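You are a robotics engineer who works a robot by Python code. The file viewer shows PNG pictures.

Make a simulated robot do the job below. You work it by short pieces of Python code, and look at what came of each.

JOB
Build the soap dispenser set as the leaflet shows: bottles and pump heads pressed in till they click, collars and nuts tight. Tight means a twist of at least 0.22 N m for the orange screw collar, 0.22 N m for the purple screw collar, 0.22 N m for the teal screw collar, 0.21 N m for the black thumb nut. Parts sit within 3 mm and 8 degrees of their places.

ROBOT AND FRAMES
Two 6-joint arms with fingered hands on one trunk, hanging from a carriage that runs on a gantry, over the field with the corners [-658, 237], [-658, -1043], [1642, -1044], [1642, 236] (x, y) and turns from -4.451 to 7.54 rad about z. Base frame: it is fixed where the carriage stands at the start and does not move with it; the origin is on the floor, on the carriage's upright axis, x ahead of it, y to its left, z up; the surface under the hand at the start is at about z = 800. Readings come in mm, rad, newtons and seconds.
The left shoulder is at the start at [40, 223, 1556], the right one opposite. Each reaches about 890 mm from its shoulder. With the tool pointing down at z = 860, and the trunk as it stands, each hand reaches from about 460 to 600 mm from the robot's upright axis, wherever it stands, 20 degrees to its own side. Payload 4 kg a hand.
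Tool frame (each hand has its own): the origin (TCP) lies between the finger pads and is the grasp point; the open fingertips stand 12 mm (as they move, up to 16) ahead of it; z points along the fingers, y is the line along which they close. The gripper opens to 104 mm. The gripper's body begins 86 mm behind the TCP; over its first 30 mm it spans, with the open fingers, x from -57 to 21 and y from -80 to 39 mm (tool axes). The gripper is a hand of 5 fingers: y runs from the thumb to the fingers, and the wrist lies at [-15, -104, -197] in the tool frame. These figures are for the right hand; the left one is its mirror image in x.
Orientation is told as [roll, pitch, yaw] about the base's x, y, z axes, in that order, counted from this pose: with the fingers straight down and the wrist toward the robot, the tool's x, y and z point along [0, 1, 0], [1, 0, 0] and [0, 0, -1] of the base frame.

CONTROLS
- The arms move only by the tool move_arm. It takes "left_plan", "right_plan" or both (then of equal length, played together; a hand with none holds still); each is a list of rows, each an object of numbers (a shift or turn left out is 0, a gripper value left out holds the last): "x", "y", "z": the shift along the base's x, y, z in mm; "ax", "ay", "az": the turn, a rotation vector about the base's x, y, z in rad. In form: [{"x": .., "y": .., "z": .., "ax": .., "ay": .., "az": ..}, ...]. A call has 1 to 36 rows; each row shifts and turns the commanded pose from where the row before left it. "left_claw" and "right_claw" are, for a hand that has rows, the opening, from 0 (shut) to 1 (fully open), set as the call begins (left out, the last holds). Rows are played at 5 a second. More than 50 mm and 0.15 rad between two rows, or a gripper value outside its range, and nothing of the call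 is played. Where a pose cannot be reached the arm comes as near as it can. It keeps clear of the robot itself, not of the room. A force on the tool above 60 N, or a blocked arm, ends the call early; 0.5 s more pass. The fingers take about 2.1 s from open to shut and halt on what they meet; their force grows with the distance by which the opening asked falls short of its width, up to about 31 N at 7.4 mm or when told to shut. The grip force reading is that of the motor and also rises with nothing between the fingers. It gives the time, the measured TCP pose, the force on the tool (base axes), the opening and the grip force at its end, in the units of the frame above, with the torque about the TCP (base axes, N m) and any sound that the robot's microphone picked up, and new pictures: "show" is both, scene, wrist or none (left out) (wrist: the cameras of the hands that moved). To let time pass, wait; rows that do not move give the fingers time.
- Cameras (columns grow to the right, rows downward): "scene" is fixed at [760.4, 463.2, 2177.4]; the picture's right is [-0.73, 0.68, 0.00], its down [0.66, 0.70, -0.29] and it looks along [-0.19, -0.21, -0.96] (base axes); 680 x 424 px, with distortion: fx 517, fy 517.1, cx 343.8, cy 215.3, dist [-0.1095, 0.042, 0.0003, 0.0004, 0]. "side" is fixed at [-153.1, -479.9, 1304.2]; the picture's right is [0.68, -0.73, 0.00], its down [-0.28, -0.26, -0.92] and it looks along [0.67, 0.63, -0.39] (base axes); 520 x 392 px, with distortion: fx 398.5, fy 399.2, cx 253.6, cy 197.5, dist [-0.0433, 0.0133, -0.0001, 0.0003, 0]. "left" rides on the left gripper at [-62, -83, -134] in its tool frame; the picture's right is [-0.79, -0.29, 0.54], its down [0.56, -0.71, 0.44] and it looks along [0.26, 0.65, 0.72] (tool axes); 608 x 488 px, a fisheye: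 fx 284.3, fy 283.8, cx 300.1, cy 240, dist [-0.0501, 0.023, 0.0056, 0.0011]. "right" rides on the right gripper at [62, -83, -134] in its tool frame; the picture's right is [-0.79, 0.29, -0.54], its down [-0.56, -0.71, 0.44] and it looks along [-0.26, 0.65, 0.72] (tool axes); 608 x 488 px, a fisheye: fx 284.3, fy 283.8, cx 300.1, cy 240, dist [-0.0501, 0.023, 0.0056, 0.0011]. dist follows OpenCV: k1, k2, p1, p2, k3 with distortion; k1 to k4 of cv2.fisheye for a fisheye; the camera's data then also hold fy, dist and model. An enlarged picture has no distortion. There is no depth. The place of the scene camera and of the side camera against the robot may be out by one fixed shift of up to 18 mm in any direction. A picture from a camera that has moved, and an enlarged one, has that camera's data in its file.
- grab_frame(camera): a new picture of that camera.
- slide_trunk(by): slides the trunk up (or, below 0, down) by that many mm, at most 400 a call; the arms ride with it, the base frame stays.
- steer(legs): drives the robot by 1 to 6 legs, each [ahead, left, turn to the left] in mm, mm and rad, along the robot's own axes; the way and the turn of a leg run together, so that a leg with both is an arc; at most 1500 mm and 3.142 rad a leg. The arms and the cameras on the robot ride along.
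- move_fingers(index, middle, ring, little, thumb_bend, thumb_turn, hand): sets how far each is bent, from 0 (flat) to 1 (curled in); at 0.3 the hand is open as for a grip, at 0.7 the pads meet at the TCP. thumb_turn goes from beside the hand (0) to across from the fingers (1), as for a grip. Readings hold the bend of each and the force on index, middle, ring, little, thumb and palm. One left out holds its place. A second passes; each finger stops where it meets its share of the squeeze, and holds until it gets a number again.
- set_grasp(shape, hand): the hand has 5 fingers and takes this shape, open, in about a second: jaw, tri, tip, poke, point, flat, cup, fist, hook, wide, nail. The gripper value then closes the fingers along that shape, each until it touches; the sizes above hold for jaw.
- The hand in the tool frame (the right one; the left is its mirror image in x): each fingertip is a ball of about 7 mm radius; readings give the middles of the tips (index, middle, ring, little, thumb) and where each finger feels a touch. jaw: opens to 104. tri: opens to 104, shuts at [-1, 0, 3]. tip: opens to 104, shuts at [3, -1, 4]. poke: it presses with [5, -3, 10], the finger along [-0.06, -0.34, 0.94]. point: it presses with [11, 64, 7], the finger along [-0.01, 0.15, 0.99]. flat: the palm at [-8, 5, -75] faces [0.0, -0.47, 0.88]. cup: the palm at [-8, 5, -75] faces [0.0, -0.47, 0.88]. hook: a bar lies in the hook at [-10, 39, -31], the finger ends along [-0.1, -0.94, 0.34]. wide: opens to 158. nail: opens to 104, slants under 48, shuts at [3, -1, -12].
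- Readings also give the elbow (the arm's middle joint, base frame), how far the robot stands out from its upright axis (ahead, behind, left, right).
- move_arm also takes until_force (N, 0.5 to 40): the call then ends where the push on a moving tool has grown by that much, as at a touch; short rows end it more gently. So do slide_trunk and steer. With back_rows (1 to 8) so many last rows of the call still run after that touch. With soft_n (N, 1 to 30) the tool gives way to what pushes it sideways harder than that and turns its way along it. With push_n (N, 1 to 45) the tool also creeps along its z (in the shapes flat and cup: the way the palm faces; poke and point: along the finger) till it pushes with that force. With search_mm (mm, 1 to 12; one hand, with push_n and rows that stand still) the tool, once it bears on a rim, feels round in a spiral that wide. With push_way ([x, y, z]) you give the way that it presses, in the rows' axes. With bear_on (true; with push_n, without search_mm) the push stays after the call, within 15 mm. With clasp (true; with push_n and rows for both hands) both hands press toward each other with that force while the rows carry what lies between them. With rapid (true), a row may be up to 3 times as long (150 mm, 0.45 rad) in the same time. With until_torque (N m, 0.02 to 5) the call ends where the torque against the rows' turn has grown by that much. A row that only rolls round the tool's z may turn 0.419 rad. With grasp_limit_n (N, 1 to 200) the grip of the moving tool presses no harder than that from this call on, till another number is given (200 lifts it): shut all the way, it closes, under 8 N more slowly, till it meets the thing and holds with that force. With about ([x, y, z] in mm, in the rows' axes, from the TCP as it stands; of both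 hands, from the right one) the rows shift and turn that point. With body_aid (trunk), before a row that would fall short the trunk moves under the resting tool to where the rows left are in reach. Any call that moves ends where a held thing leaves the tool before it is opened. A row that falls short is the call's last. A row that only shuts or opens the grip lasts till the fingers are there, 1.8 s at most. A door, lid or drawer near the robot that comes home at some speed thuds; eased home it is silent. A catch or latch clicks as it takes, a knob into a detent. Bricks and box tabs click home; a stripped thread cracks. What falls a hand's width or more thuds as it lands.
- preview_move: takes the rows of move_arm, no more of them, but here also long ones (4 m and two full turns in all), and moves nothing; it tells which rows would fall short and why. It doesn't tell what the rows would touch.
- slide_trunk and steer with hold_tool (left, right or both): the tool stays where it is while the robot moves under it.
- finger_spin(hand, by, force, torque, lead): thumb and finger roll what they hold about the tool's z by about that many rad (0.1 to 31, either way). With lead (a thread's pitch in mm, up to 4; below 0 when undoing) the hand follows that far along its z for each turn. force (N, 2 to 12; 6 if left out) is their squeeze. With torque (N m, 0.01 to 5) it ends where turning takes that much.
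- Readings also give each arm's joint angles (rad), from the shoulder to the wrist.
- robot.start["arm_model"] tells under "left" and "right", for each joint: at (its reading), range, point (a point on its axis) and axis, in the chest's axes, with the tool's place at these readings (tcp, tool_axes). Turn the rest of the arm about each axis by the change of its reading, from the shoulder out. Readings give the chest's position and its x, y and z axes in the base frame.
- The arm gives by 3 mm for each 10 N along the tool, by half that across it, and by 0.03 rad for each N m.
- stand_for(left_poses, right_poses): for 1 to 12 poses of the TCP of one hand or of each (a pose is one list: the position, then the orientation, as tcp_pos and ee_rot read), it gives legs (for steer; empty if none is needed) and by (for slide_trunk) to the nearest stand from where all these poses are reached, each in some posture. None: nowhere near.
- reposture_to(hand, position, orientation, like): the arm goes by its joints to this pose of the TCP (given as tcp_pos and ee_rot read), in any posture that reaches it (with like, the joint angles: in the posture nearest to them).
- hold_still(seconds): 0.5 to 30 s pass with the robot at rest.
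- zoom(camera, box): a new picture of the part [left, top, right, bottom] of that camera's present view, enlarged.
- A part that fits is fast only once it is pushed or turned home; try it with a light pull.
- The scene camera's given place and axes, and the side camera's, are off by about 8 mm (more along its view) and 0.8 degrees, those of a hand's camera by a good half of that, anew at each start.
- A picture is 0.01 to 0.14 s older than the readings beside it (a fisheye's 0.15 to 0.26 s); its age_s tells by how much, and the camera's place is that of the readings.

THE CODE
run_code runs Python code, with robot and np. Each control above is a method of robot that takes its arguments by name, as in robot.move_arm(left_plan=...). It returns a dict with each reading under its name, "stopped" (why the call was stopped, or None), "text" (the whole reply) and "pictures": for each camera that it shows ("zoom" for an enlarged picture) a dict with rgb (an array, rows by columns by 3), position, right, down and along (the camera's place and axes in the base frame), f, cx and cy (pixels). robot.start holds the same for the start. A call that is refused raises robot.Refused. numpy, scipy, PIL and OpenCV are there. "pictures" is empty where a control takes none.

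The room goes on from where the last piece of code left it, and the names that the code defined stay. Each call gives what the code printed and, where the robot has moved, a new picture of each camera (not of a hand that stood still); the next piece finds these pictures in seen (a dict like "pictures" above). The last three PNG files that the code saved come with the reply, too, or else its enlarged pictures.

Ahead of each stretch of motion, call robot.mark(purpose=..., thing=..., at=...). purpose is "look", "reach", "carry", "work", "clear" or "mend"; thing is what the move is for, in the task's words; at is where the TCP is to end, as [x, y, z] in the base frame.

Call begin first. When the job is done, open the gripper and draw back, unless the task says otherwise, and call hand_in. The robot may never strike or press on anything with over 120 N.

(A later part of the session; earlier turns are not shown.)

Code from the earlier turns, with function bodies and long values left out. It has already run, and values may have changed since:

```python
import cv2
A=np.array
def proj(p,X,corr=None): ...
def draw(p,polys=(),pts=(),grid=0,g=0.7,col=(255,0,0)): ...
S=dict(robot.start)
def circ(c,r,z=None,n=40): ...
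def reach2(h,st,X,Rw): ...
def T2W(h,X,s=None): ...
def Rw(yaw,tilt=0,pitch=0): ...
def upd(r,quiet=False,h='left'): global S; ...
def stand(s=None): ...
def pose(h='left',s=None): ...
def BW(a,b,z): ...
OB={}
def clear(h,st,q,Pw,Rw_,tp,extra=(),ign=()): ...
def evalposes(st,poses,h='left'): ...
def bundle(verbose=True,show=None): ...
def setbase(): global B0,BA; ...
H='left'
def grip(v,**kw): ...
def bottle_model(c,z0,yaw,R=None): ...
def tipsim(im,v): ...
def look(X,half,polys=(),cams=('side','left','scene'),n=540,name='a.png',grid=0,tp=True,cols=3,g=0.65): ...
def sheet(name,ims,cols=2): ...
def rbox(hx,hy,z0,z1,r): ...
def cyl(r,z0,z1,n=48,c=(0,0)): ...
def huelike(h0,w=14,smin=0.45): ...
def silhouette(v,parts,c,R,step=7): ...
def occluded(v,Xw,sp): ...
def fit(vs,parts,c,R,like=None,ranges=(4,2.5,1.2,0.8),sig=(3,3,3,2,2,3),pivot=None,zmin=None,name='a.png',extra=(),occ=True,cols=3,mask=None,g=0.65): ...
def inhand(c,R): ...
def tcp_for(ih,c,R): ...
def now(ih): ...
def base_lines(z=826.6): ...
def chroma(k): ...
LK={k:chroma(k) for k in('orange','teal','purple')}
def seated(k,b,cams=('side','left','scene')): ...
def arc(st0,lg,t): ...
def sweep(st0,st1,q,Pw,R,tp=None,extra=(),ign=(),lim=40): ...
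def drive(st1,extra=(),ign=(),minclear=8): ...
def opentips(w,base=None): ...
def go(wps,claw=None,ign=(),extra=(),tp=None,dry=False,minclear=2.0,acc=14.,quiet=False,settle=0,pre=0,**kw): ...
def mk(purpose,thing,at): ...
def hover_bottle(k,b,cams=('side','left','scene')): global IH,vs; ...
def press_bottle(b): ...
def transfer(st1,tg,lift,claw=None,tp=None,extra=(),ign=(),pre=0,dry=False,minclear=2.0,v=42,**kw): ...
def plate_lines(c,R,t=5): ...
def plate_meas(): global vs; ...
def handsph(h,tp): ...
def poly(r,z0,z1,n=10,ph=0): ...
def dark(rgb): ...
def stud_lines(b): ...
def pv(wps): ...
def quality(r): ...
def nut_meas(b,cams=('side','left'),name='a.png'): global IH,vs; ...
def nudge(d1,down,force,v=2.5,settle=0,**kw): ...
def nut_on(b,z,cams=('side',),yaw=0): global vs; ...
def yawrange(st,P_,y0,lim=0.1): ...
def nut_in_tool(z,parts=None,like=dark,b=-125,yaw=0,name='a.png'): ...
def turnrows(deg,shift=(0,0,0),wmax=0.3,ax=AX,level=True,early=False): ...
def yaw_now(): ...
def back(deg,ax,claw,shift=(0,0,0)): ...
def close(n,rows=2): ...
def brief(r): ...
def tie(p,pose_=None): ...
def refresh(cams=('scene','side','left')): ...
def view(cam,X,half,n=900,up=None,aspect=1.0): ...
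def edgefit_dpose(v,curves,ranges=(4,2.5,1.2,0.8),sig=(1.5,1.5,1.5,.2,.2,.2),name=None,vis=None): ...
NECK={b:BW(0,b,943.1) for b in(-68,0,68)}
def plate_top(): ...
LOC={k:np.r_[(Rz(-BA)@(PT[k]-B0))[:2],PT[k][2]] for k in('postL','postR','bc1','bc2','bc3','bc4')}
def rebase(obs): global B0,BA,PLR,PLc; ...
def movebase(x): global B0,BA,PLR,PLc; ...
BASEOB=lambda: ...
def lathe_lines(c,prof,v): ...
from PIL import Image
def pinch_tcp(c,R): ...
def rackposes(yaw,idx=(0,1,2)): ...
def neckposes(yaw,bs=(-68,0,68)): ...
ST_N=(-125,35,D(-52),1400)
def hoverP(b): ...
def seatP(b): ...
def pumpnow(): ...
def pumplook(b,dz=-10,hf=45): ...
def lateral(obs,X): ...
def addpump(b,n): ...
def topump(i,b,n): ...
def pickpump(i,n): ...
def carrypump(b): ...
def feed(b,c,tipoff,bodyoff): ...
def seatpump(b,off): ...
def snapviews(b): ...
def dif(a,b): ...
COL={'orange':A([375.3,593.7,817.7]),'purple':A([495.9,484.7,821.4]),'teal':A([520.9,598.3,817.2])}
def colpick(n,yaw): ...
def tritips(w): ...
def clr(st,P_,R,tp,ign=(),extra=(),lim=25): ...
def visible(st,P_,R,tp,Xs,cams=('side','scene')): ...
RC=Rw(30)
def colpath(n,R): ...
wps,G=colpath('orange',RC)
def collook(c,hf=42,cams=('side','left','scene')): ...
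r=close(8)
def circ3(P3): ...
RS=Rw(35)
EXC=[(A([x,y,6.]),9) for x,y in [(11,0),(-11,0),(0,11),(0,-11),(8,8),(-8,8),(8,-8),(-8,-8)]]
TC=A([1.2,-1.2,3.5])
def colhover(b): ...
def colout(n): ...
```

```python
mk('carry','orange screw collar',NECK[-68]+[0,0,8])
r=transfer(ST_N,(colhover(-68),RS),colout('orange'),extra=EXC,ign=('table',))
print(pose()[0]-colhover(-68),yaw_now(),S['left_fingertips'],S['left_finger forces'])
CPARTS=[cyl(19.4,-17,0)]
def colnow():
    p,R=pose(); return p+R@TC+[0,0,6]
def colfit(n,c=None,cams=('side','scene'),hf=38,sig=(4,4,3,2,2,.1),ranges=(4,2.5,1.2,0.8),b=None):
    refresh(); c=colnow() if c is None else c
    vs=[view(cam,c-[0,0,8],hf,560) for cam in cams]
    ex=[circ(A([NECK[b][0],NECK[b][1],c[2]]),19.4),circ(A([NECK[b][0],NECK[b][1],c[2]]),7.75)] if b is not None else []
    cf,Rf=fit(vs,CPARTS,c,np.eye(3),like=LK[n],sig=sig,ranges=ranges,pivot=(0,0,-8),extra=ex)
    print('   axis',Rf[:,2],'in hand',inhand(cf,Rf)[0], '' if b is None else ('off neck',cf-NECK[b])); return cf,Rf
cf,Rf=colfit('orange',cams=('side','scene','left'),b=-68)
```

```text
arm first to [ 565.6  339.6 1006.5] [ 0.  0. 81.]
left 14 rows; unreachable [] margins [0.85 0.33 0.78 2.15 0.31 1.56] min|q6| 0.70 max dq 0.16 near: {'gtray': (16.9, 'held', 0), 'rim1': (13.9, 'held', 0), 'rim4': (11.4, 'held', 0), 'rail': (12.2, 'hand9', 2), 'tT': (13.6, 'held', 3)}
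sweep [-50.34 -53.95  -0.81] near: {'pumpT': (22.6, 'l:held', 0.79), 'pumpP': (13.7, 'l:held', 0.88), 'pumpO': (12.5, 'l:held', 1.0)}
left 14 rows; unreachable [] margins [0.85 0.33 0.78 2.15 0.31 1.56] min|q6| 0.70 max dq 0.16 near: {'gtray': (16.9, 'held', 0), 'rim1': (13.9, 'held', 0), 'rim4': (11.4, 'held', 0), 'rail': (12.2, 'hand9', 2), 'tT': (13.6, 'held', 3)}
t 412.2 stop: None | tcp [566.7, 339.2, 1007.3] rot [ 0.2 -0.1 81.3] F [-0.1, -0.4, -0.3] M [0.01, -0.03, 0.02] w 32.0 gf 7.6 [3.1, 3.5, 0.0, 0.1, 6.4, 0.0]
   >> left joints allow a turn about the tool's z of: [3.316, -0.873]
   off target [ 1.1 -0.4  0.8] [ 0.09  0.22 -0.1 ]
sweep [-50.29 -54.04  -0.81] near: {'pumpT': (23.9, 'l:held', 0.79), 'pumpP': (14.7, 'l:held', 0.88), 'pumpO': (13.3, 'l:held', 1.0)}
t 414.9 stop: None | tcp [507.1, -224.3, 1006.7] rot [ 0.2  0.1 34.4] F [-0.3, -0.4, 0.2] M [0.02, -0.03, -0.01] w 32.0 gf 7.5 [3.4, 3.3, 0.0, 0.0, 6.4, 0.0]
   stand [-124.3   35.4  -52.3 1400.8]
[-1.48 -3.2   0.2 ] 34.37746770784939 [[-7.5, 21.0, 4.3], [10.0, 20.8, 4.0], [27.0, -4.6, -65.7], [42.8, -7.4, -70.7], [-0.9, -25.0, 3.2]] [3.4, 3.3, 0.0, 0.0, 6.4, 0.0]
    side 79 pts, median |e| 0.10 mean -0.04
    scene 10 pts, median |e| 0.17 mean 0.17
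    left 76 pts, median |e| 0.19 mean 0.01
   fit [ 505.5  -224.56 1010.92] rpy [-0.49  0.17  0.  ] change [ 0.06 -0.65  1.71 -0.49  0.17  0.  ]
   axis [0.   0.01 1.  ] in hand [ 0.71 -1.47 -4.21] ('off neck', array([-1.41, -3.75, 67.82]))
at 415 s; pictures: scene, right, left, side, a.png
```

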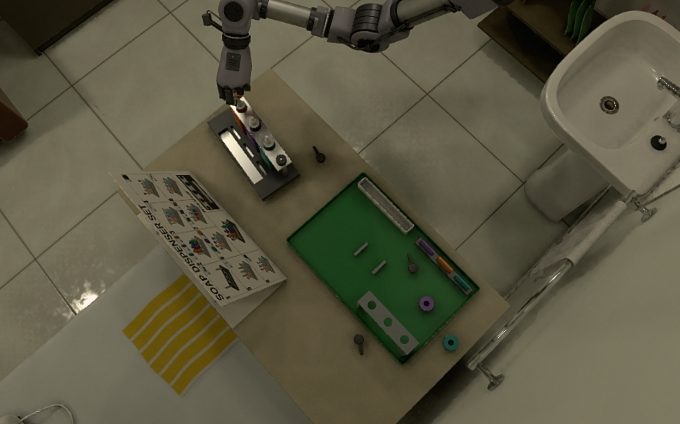

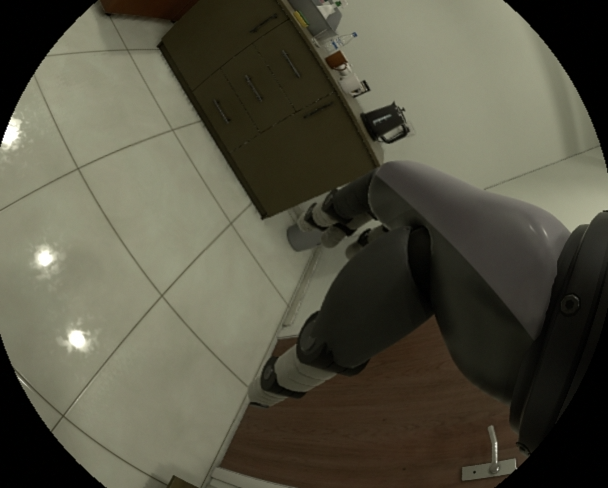

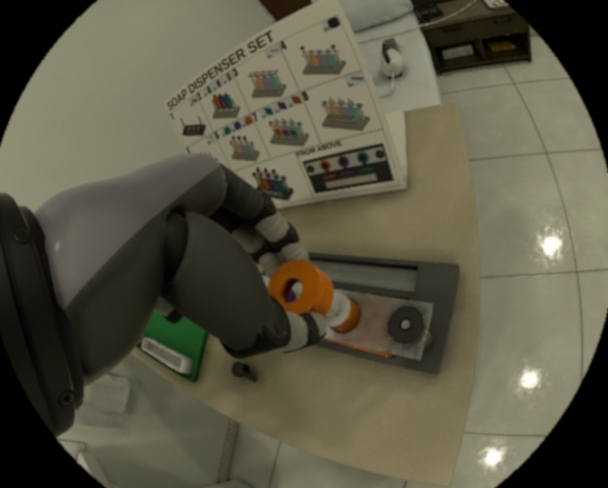

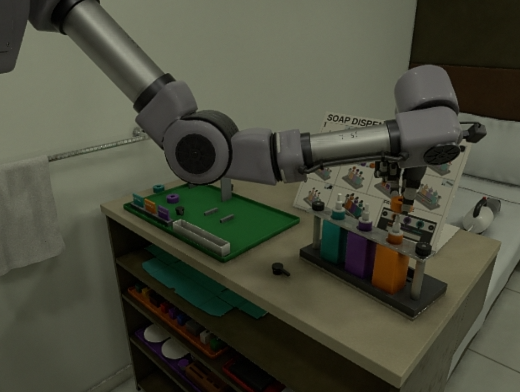

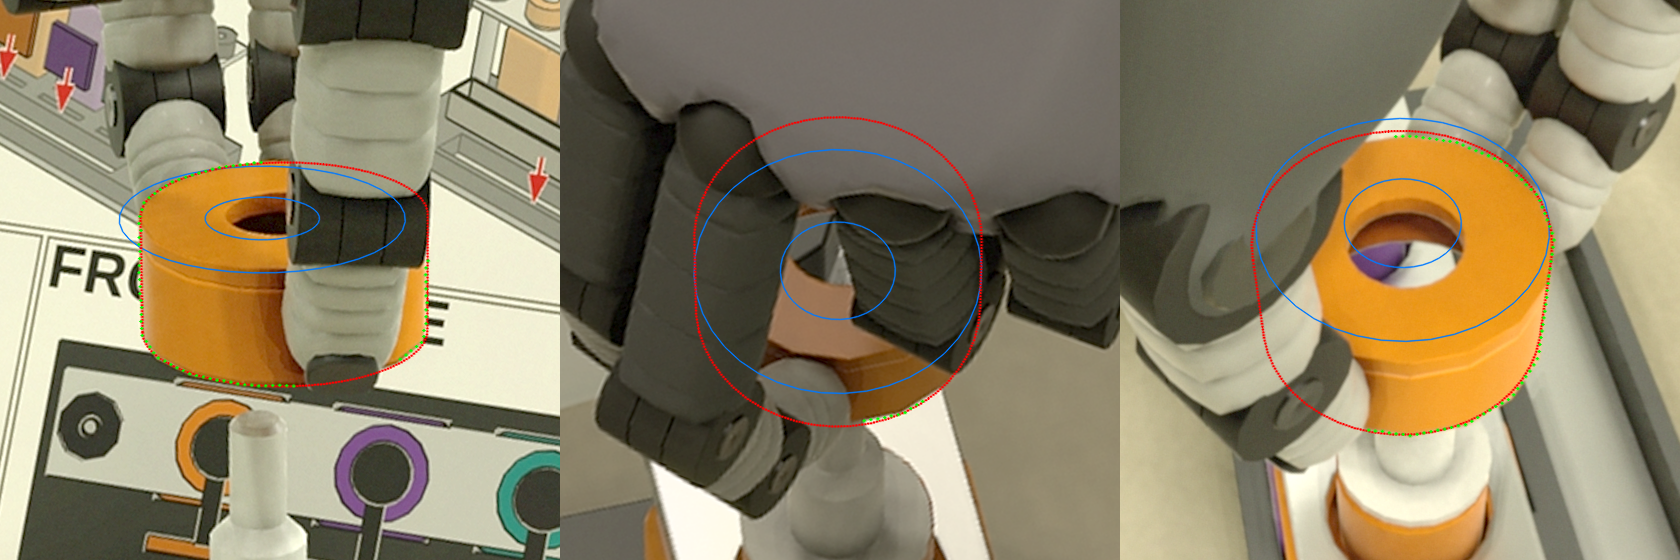

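```python
def colstem(b,cf):
    p0,R_=pose(); d=np.r_[NECK[b][:2]+[0,0.3]-cf[:2],0]
    r=go([(p0+d+[0,0,-10],R_,7,4),(p0+d+[0,0,968-cf[2]],R_,12)],acc=5,settle=3,ign=('pumpO','pumpP','pumpT'))
    return r
IHC=inhand(cf,Rf)
colstem(-68,cf)
cf,Rf=colfit('orange',c=now(IHC)[0],cams=('side','scene','left'),b=-68,hf=42)
```

```text
left 6 rows; unreachable [] margins [1.75 0.34 0.99 2.16 0.32 1.49] min|q6| 1.61 max dq 0.02 near: {'orangeN': (10.1, 'hand27', 5)}
t 416.7 stop: None | tcp [508.4, -220.3, 963.3] rot [ 0.2  0.1 34.4] F [0.5, 0.3, 0.5] M [0.01, 0.0, -0.01] w 32.0 gf 7.8 [3.0, 3.7, 0.1, 0.0, 6.6, 0.0]
   >> left joints allow a turn about the tool's z of: [3.142, -0.698]
   off target [-0.11 -0.05 -0.48] [0. 0. 0.]
    side 72 pts, median |e| 0.07 mean -0.01
    scene 2 pts, median |e| 0.90 mean 0.90
    left 70 pts, median |e| 0.08 mean 0.07
   fit [ 506.62 -220.62  967.17] rpy [-1.74 -0.26  0.  ] change [-0.14 -0.31 -0.35 -1.74 -0.26 -0.  ]
   axis [-0.    0.03  1.  ] in hand [ 0.76 -1.65 -3.86] ('off neck', array([-0.29,  0.19, 24.07]))
at 417 s; pictures: scene, left, side, a.png
```

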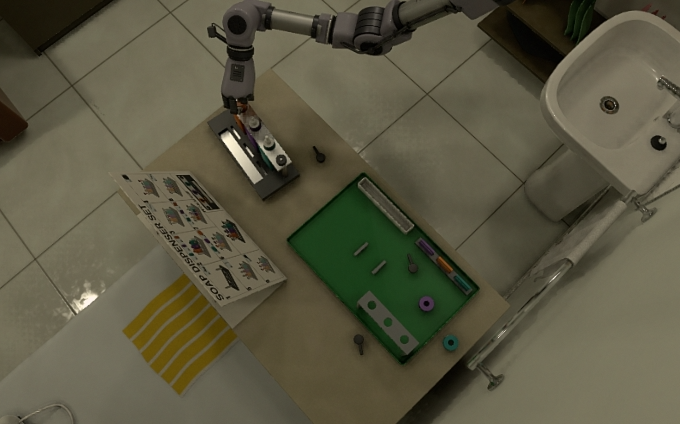

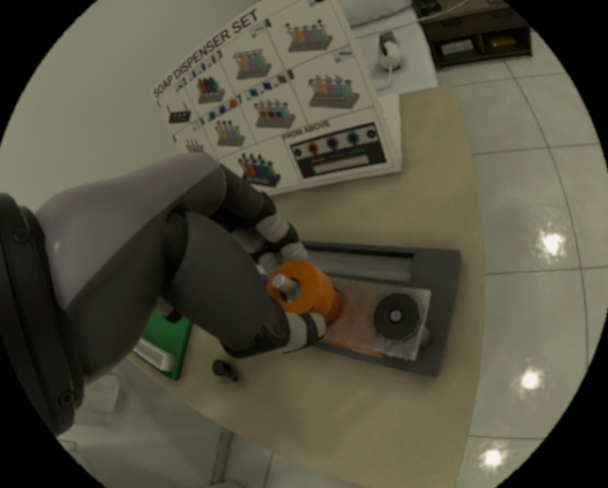

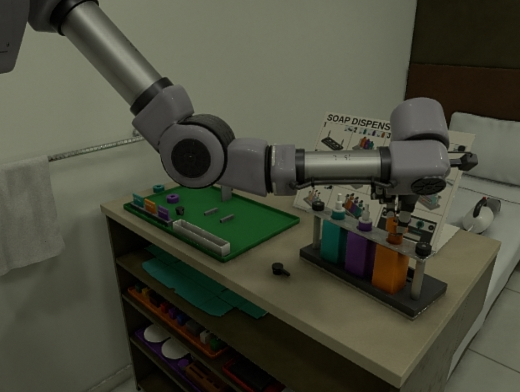

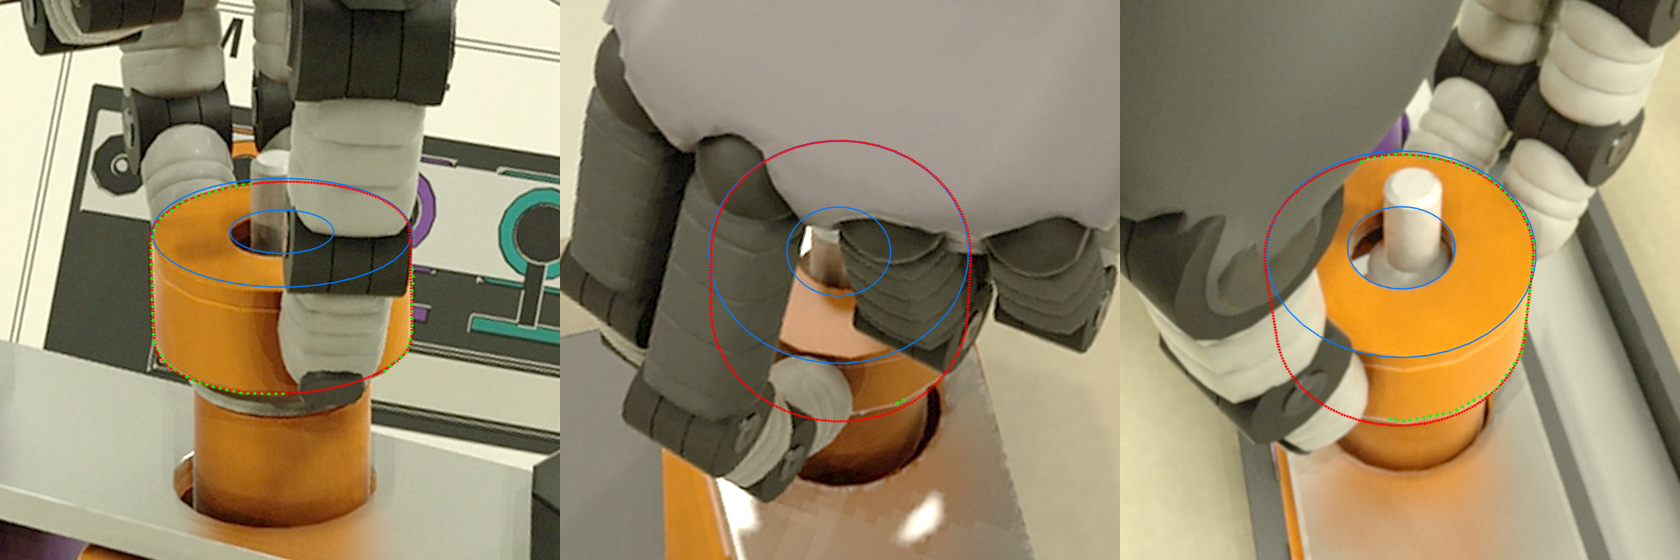

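```python
def colviews(c,hf=42): return {cam:view(cam,A(c)-[0,0,8],hf,560) for cam in ('side','left')}
cv_=colviews(now(IHC)[0])
e=lateral([(cv_['side'],-1),(cv_['left'],10.5)],cf); print(e)
r=nudge([e[0]*0.9,e[1]*0.9,-2],21,2.5,v=3); brief(r)
cf,Rf=colfit('orange',c=now(IHC)[0],cams=('side','scene','left'),b=-68,hf=42)
```

```text
[1.94 0.93]
left 9 rows; unreachable [] margins [1.75 0.34 0.92 2.17 0.41 1.45] min|q6| 1.55 max dq 0.01 near: {'orangeN': (-4.7, 'hand27', 6), 'plate': (2.7, 'hand15', 8), 'pumpO': (3.8, 'hand27', 1), 'pumpP': (12.7, 'hand25', 8), 'nutR': (20.6, 'hand27', 7), 'orange': (9.4, 'hand15', 8), 'purpleN': (19.3, 'hand16', 8), 'purple': (19.2, 'hand15', 8)}
t 418.6 stop: stopped in row 7 (left hand): the force on the tool changed by as much as was asked; the commanded pose now lies on the row's line, as far along as the tool got | tcp [510.6, -220.4, 952.8] rot [ 0.2  0.1 34.4] F [-0.6, -0.5, 0.4] M [0.02, 0.02, 0.05] w 32.3 gf 7.9 [3.2, 3.7, 0.0, 0.0, 6.9, 0.0]
   >> left joints allow a turn about the tool's z of: [3.142, -0.698] / heard: pop / stopped in row 7 (left hand): the force on the tool changed by as much as was asked; the commanded pose now lies on the row's line, as far along as the tool got
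   off target [ 0.46 -0.94 12.5 ] [0. 0. 0.]
t 418.6 yaw 34.4 z 952.8 toolF [-0.07 -0.78 -0.4 ] Mz 0.05 w 32.3 [3.2, 3.7, 0.0, 0.0, 6.9, 0.0] | stopped in row 7 (left hand): the force on the tool changed by as much ['heard: pop']
    side 74 pts, median |e| 0.12 mean -0.02
    scene 2 pts, median |e| 0.94 mean 0.94
    left 63 pts, median |e| 0.17 mean 0.02
   fit [ 509.3  -219.77  955.9 ] rpy [-0.32  0.68 -0.  ] change [ 0.2   0.84 -1.11 -0.32  0.68  0.  ]
   axis [0.01 0.01 1.  ] in hand [ 1.26 -0.72 -3.1 ] ('off neck', array([ 2.39,  1.03, 12.8 ]))
at 419 s; pictures: scene, left, side, a.png
```

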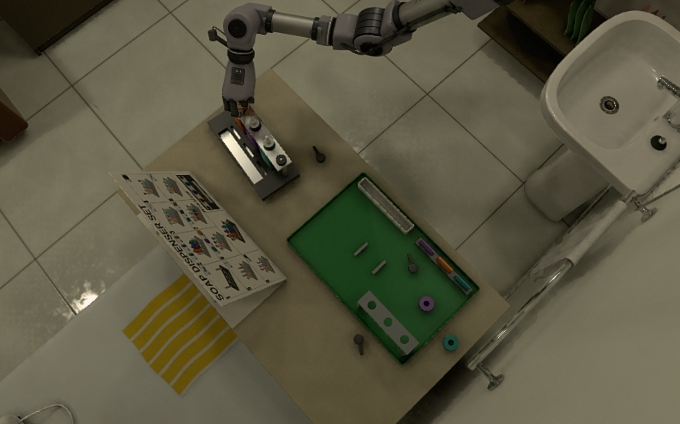

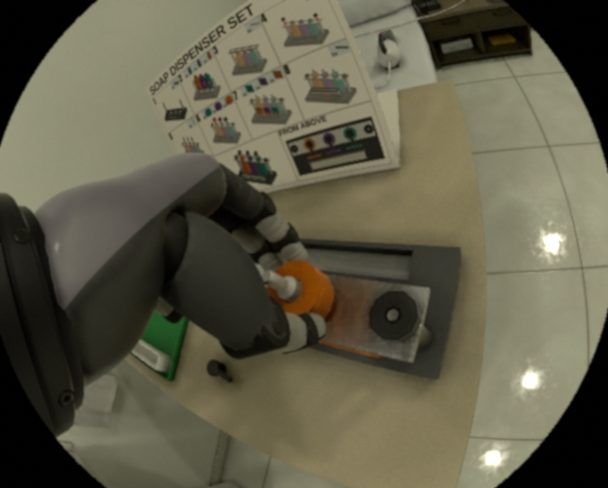

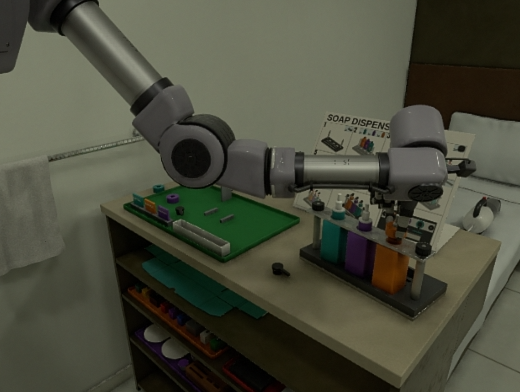

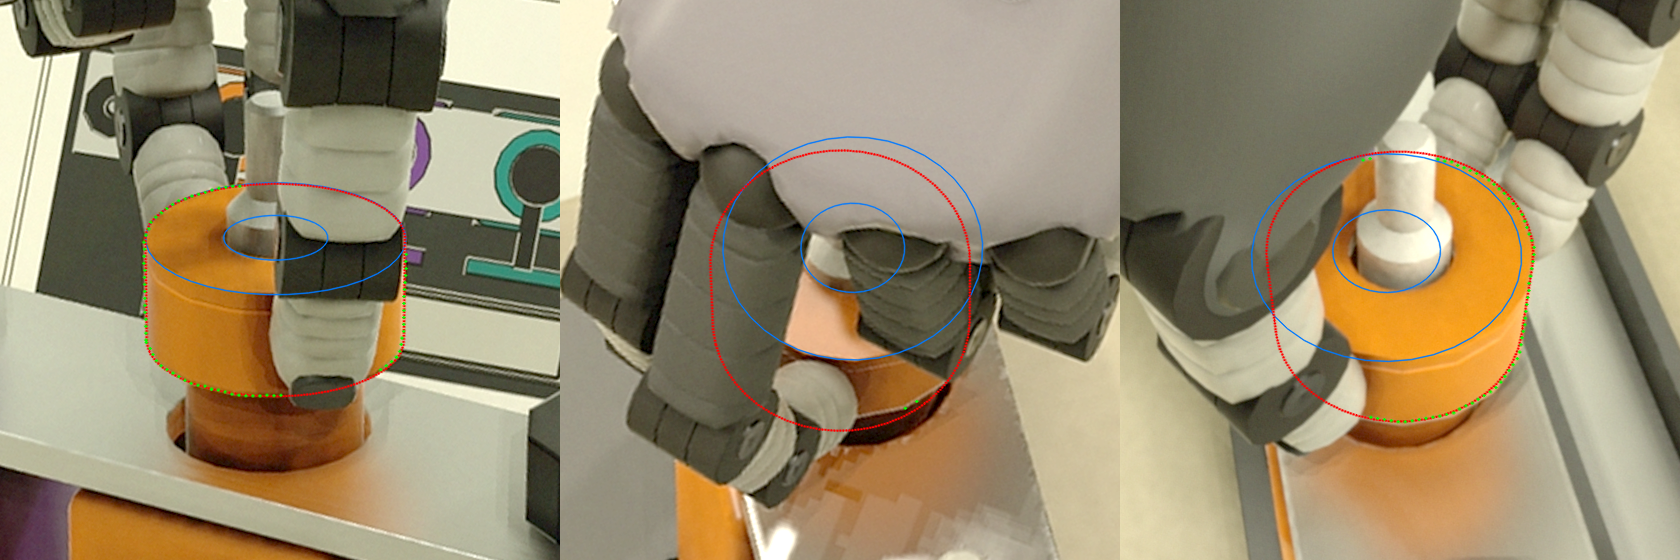

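```python
AXC=A([1.0,-1.2,0])
def turncheck(b,z,w,yaws=range(70,-140,-15),ign=()):
    out={}; q=A(S['left_joint angles'])
    for y in yaws:
        R=Rw(y); P_=A([NECK[b][0],NECK[b][1],z])-R@AXC; r=reach2(H,stand(),P_,R)
        for n,(d,wv) in clear(H,stand(),r[0],P_,R,tritips(w),(),ign).items():
            if d<14 and (n not in out or d<out[n][0]): out[n]=(round(float(d),1),wv,y)
    print(z,w,out)
for z in (953,944):
    for w in (32,46): turncheck(-68,z,w,ign=('orangeN','pumpO'))
print(yawrange(stand(),NECK[-68]+[0,0,5],-30))
rows=turnrows(-160,shift=(0,0,-1.0),wmax=0.3,ax=AXC); print(robot.preview_move(left_plan=rows)['text'].splitlines()[0])
```

```text
953 32 {'pumpP': (7.1, 'hand17', 70), 'nutR': (13.4, 'hand11', -80)}
953 46 {'nutR': (7.7, 'hand15', -110), 'pumpP': (6.5, 'hand17', 70), 'postR': (11.9, 'hand15', -110)}
944 32 {'orange': (13.8, 'hand15', 40), 'plate': (7.1, 'hand15', 70), 'nutR': (10.9, 'hand11', -80), 'pumpP': (2.7, 'hand17', 70)}
944 46 {'postR': (9.4, 'hand11', -80), 'purpleN': (13.4, 'hand16', 70), 'plate': (7.1, 'hand15', 70), 'nutR': (4.2, 'hand11', -80), 'pumpP': (0.5, 'hand17', 70), 'orange': (13.8, 'hand15', 25)}
[-138, 72]
every row is in reach
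at 419 s; pictures: scene, side
```

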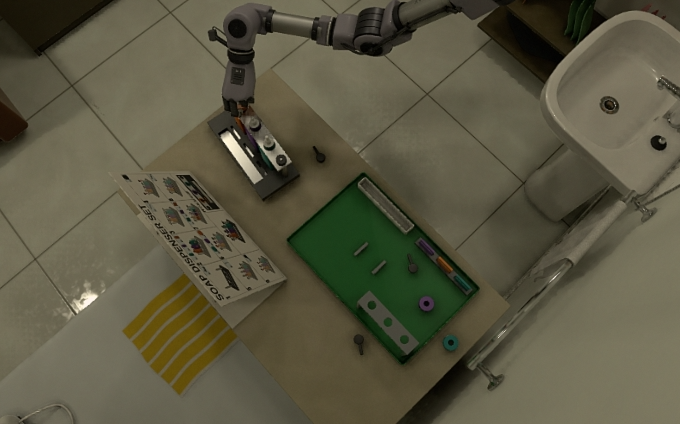

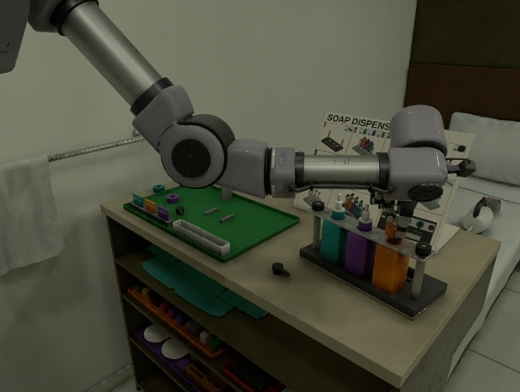

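```python
mk('work','orange screw collar',pose()[0]-[0,0,8])
r=upd(robot.move_arm(left_plan=turnrows(-160,shift=(0,0,-1.2),wmax=0.3,ax=AXC),until_torque=0.15),quiet=True); brief(r); print(r['left_tcp_pos'],r['left_force'],r['left_moment'],S['left_fingertips'])
def colside(b,n,z=None,hf=60,sph=False):
    refresh(); c=A([NECK[b][0],NECK[b][1],z or colnow()[2]]); v=view('side',c-[0,0,8],42,560)
    cf,Rf=fit([v],CPARTS,c,np.eye(3),like=LK[n],sig=(.6,.6,4,.3,.3,.1),pivot=(0,0,-8),name='b.png')
    ims=[np.array(Image.open('b.png'))]
    for cam in ('side','scene'):
        v=view(cam,c+[0,0,15],hf,560); im=draw(v,[circ(A([c[0],c[1],cf[2]]),19.4)])
        if sph:
            for X_,r_ in handsph(H,S['left_fingertips'])[11:]:
                u=proj(v,T2W(H,X_)); cv2.circle(im,(int(u[0]),int(u[1])),int(r_/v['mmpp']),(0,255,0),1,cv2.LINE_AA)
        ims.append(im)
    sheet('a.png',ims,3); import os; os.remove('b.png'); print('collar top z %.1f'%cf[2],'off',cf[:2]-c[:2],'hand off',(pose()[0]+pose()[1]@AXC-cf)); return cf
cf=colside(-68,'orange',hf=75,sph=True)
```

```text
t 421.2 yaw -125.5 z 951.2 toolF [-0.78 -0.06 -0.4 ] Mz 0.04 w 32.3 [3.6, 3.9, 0.0, 0.1, 6.5, 0.0] |  []
[506.6, -220.4, 951.2] [-0.6, 0.5, 0.4] [-0.05, 0.07, 0.04] [[-7.5, 21.0, 4.3], [9.8, 21.6, 3.7], [27.0, -4.6, -65.7], [42.8, -7.4, -70.7], [-0.5, -25.3, 3.1]]
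    side 51 pts, median |e| 0.10 mean 0.01
   fit [ 507.28 -221.11  956.4 ] rpy [-0.03  1.91 -0.  ] change [ 0.1  -0.31  2.71 -0.03  1.91  0.  ]
collar top z 956.4 off [ 0.37 -0.3 ] hand off [ 0.83  1.11 -5.2 ]
at 421 s; pictures: scene, left, side, a.png
```

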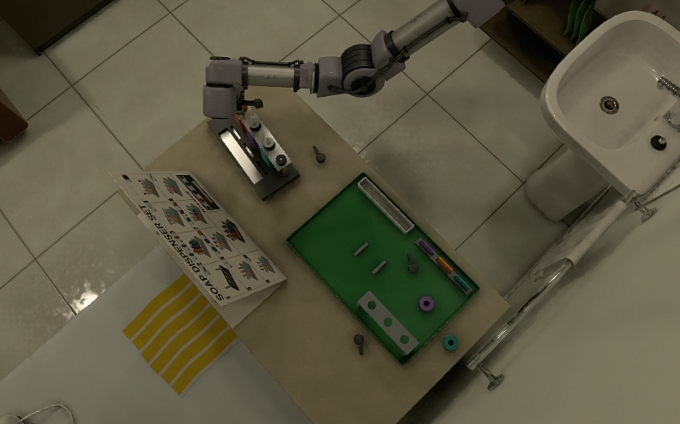

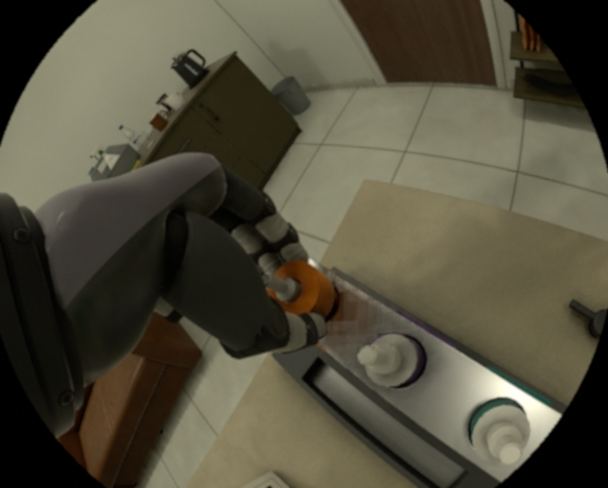

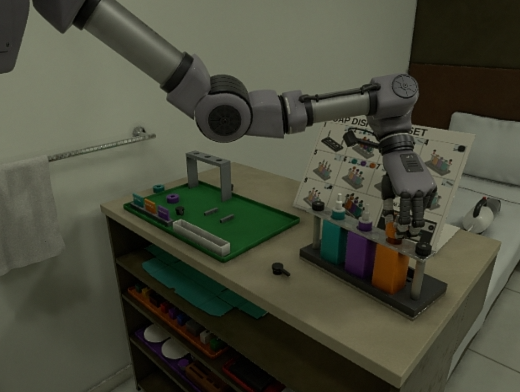

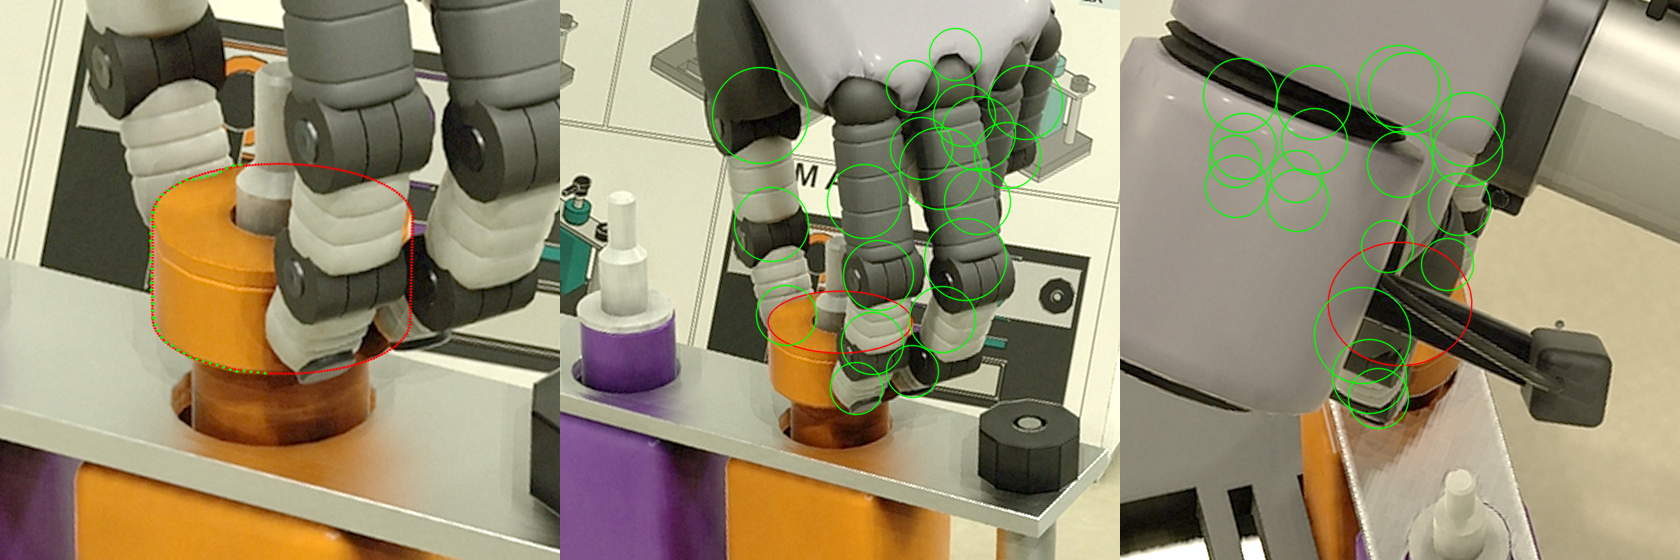

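```python
def stroke(deg=-175,dz=-1.5,tq=0.15,N=8,wmax=0.3):
    r=upd(robot.move_arm(left_plan=[{}]+turnrows(deg,shift=(0,0,dz),wmax=wmax,ax=AXC),left_claw=0.0,grasp_limit_n=N,until_torque=tq),quiet=True); brief(r); print('    ',r['left_tcp_pos'],r['left_force'],r['left_moment'],A(S['left_fingertips'])[[0,1,4]].tolist()); return r
r=back(173,AXC,0.43,shift=(0,0,0.8)); brief(r); print(r['left_tcp_pos'])
cf=colside(-68,'orange',z=956,hf=60)
```

```text
t 424.7 yaw 47.5 z 953.9 toolF [ 0.33  0.51 -0.1 ] Mz 0.0 w 45.0 [0.1, 0.1, 0.0, 0.0, 0.0, 0.0] |  []
[510.3, -218.2, 953.9]
    side 57 pts, median |e| 0.07 mean 0.07
   fit [ 506.97 -220.82  955.62] rpy [-0.05  0.09  0.  ] change [ 0.05 -0.02 -0.38 -0.05  0.09  0.  ]
collar top z 955.6 off [ 0.06 -0.01] hand off [ 1.78  2.41 -1.72]
at 425 s; pictures: scene, left, side, a.png
```

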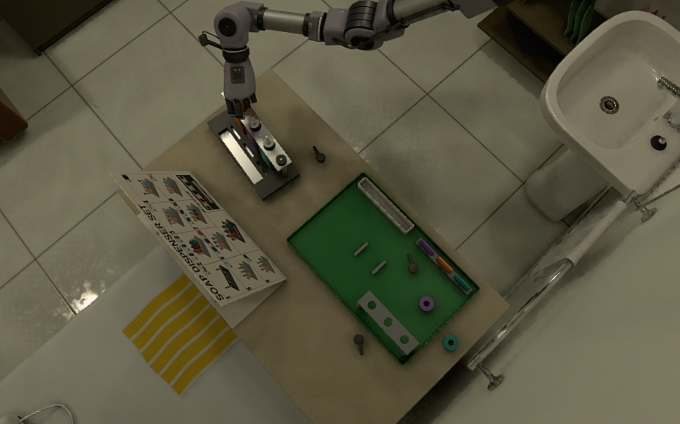

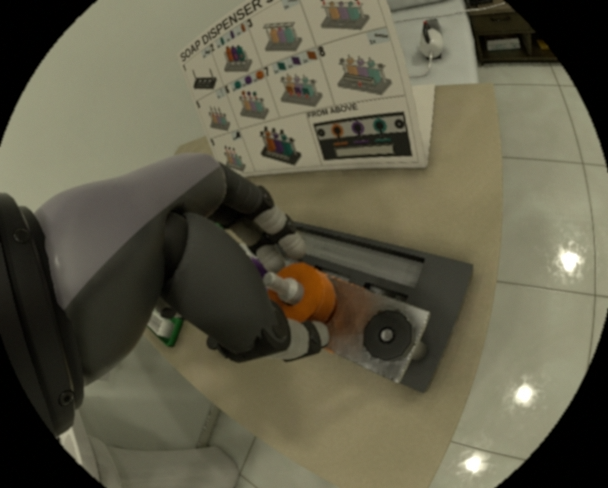

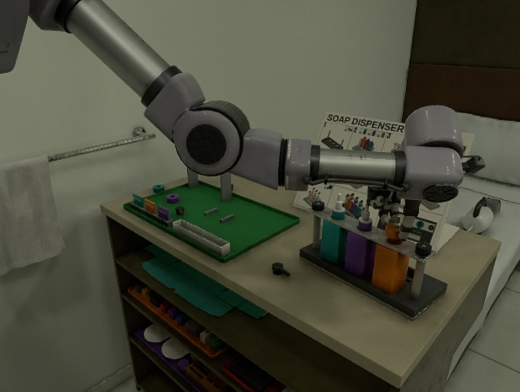

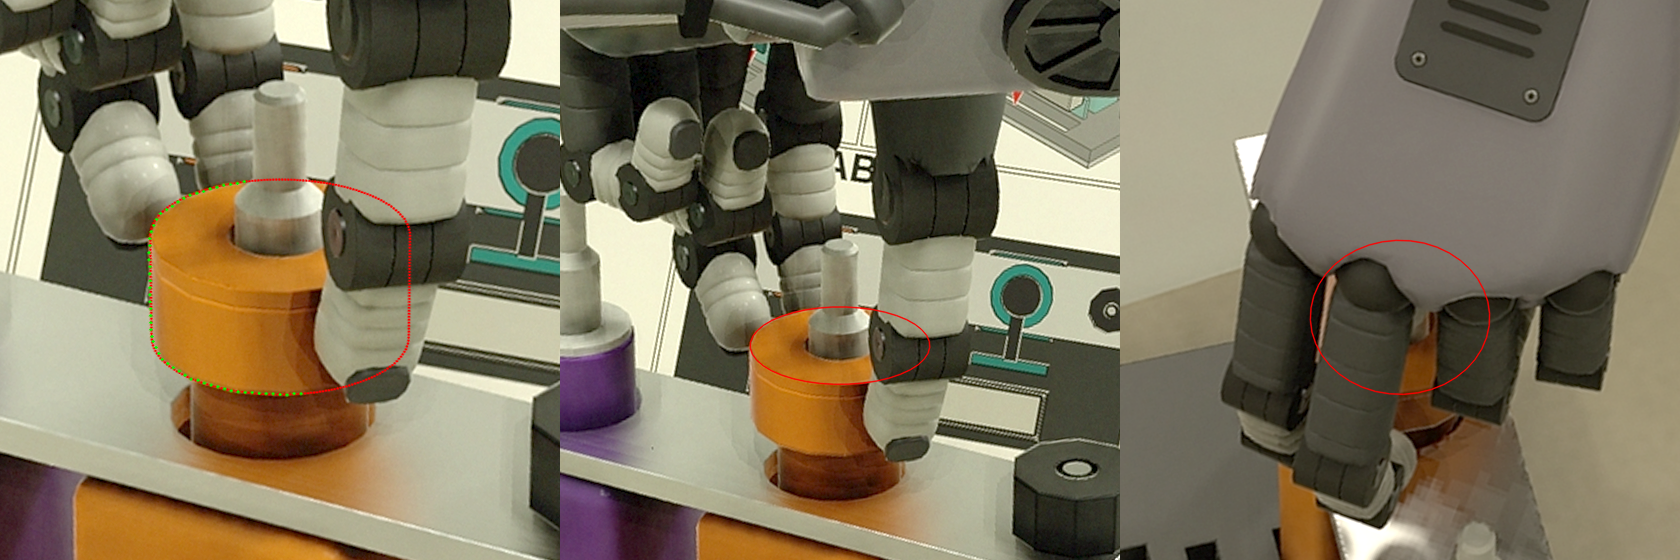

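```python
import io,contextlib,os
def handoff(n,b,ztop,show=True):
    """collar's top centre in the tool frame, by the hand camera alone"""
    c=A([NECK[b][0],NECK[b][1],ztop]); v=view('left',c-[0,0,8],42,560)
    with contextlib.redirect_stdout(io.StringIO()):
        cf,Rf=fit([v],CPARTS,c,np.eye(3),like=LK[n],sig=(6,6,.02,.02,.02,.02),pivot=(0,0,-8),name='c.png' if show else None,ranges=(5,3,1.5,0.8),
                  mask=lambda v,Xm,Xw:(Xm[:,2]>-1)|(np.abs((Xm@(pose()[1]@A([0.8,-0.6,0]))))>17))
    ih=inhand(cf,Rf)[0]; print('   collar in hand',ih,'-> shift hand by',(pose()[1]@(ih-AXC))[:2]); return ih
ih=handoff('orange',-68,955.6)
```

```text
collar in hand [ 0.84 -2.75 -1.71] -> shift hand by [-0.93 -1.26]
at 425 s; pictures: c.png
```

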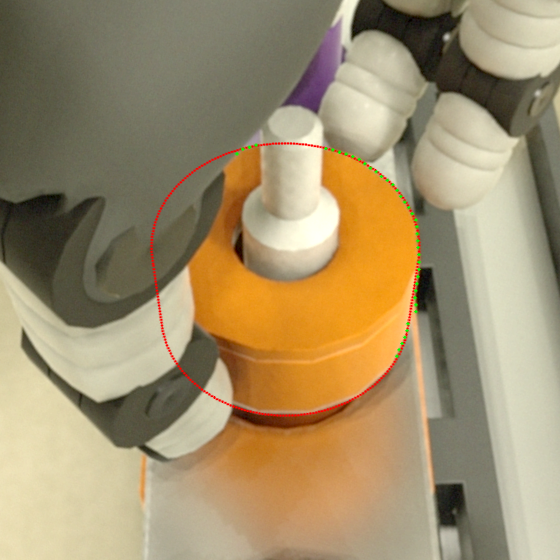

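```python
def stroke(deg=-173,dz=-1.5,tq=0.15,N=8,wmax=0.3,sh=(0,0,0),**kw):
    pre=[dict(x=float(sh[0]),y=float(sh[1]),z=float(sh[2]))] if np.linalg.norm(sh)>0.2 else []
    r=upd(robot.move_arm(left_plan=pre+[{}]+turnrows(deg,shift=(0,0,dz),wmax=wmax,ax=AXC),left_claw=0.0,grasp_limit_n=N,until_torque=tq,**kw),quiet=True); brief(r); print('    ',r['left_tcp_pos'],r['left_force'],r['left_moment'],A(S['left_fingertips'])[[0,1,4]].tolist()); return r
r=stroke(sh=(-0.8,-1.1,-0.8),dz=-2.0)
cf=colside(-68,'orange',z=955,hf=60)
```

```text
t 427.9 yaw -125.7 z 949.5 toolF [-2.3  -2.54 -2.3 ] Mz 0.04 w 31.7 [2.1, 4.0, 0.0, 0.1, 8.2, 0.1] |  []
     [507.0, -219.4, 949.5] [-0.4, 3.4, 2.3] [0.05, 0.01, 0.04] [[-7.4, 20.6, 3.6], [9.7, 22.3, 3.0], [-1.1, -24.7, 3.4]]
    side 47 pts, median |e| 0.08 mean 0.01
   fit [ 507.13 -223.82  956.09] rpy [-0.01  1.3  -0.  ] change [ 0.04 -3.02  1.09 -0.01  1.3  -0.  ]
collar top z 956.1 off [ 0.22 -3.01] hand off [ 1.38  4.81 -6.57]
at 428 s; pictures: scene, left, side, a.png
```

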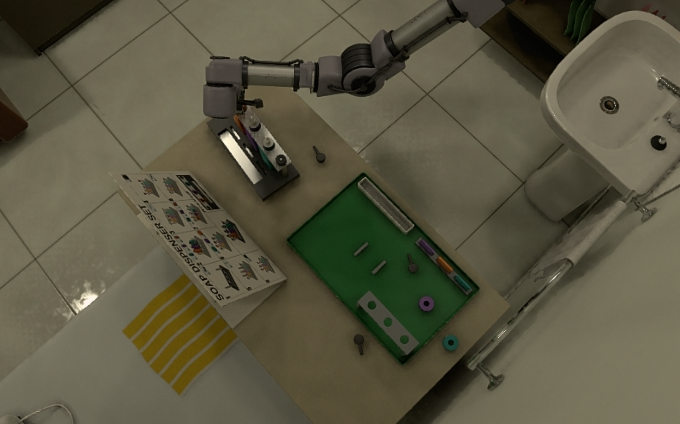

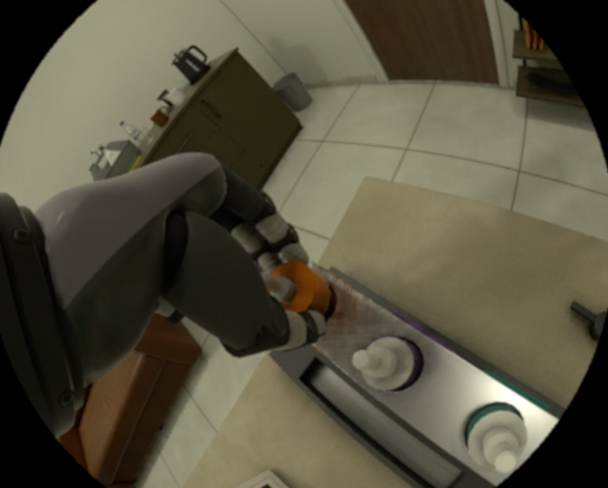

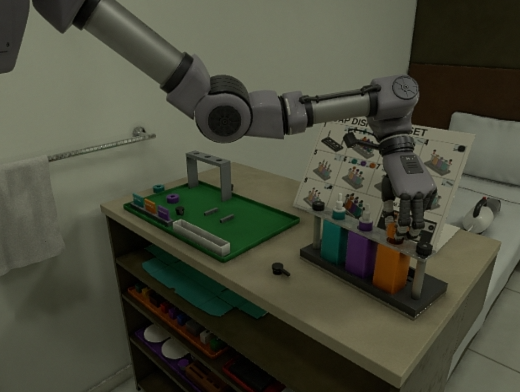

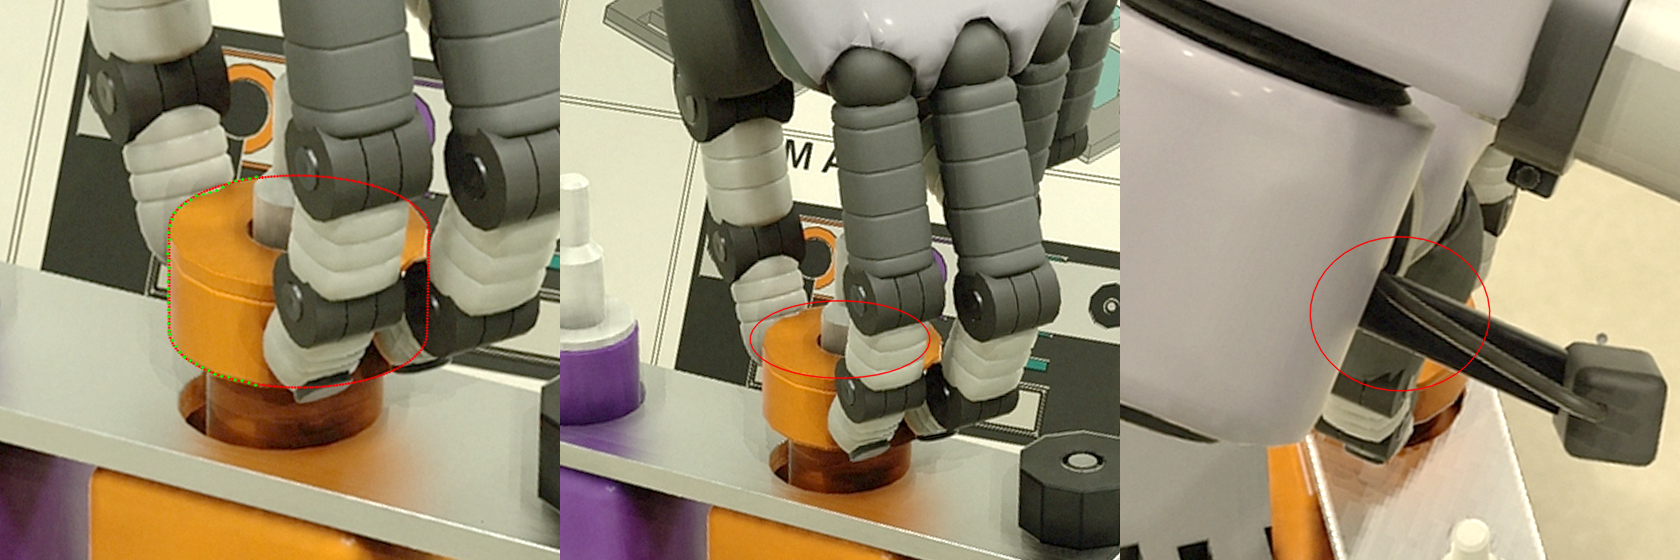

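```python
ih=handoff('orange',-68,954.5)
print(LOC)
ims=[np.array(Image.open('c.png'))]
for X_ in (BW(-30,-145,826),BW(-30,145,826)):
    v=view('side',X_,30,560); ims.append(draw(v,base_lines()))
for X_ in (BW(90,-145,826),BW(90,145,826),BW(0,68,940)):
    v=view('scene',X_,30,560); ims.append(draw(v,base_lines()+[circ(NECK[68]+[0,0,2],13.3)]))
sheet('a.png',ims,3); os.remove('c.png')
```

```text
collar in hand [ 2.48 -1.69 -4.98] -> shift hand by [ 1.45 -0.46]
{'postL': array([ -0.01, 125.07, 939.69]), 'postR': array([   0.02, -125.05,  939.71]), 'bc1': array([-32.77, 144.57, 826.6 ]), 'bc2': array([ 91.76, 144.83, 826.58]), 'bc3': array([  92.14, -144.9 ,  826.64]), 'bc4': array([ -32.66, -144.98,  826.63])}
at 428 s; pictures: a.png
```

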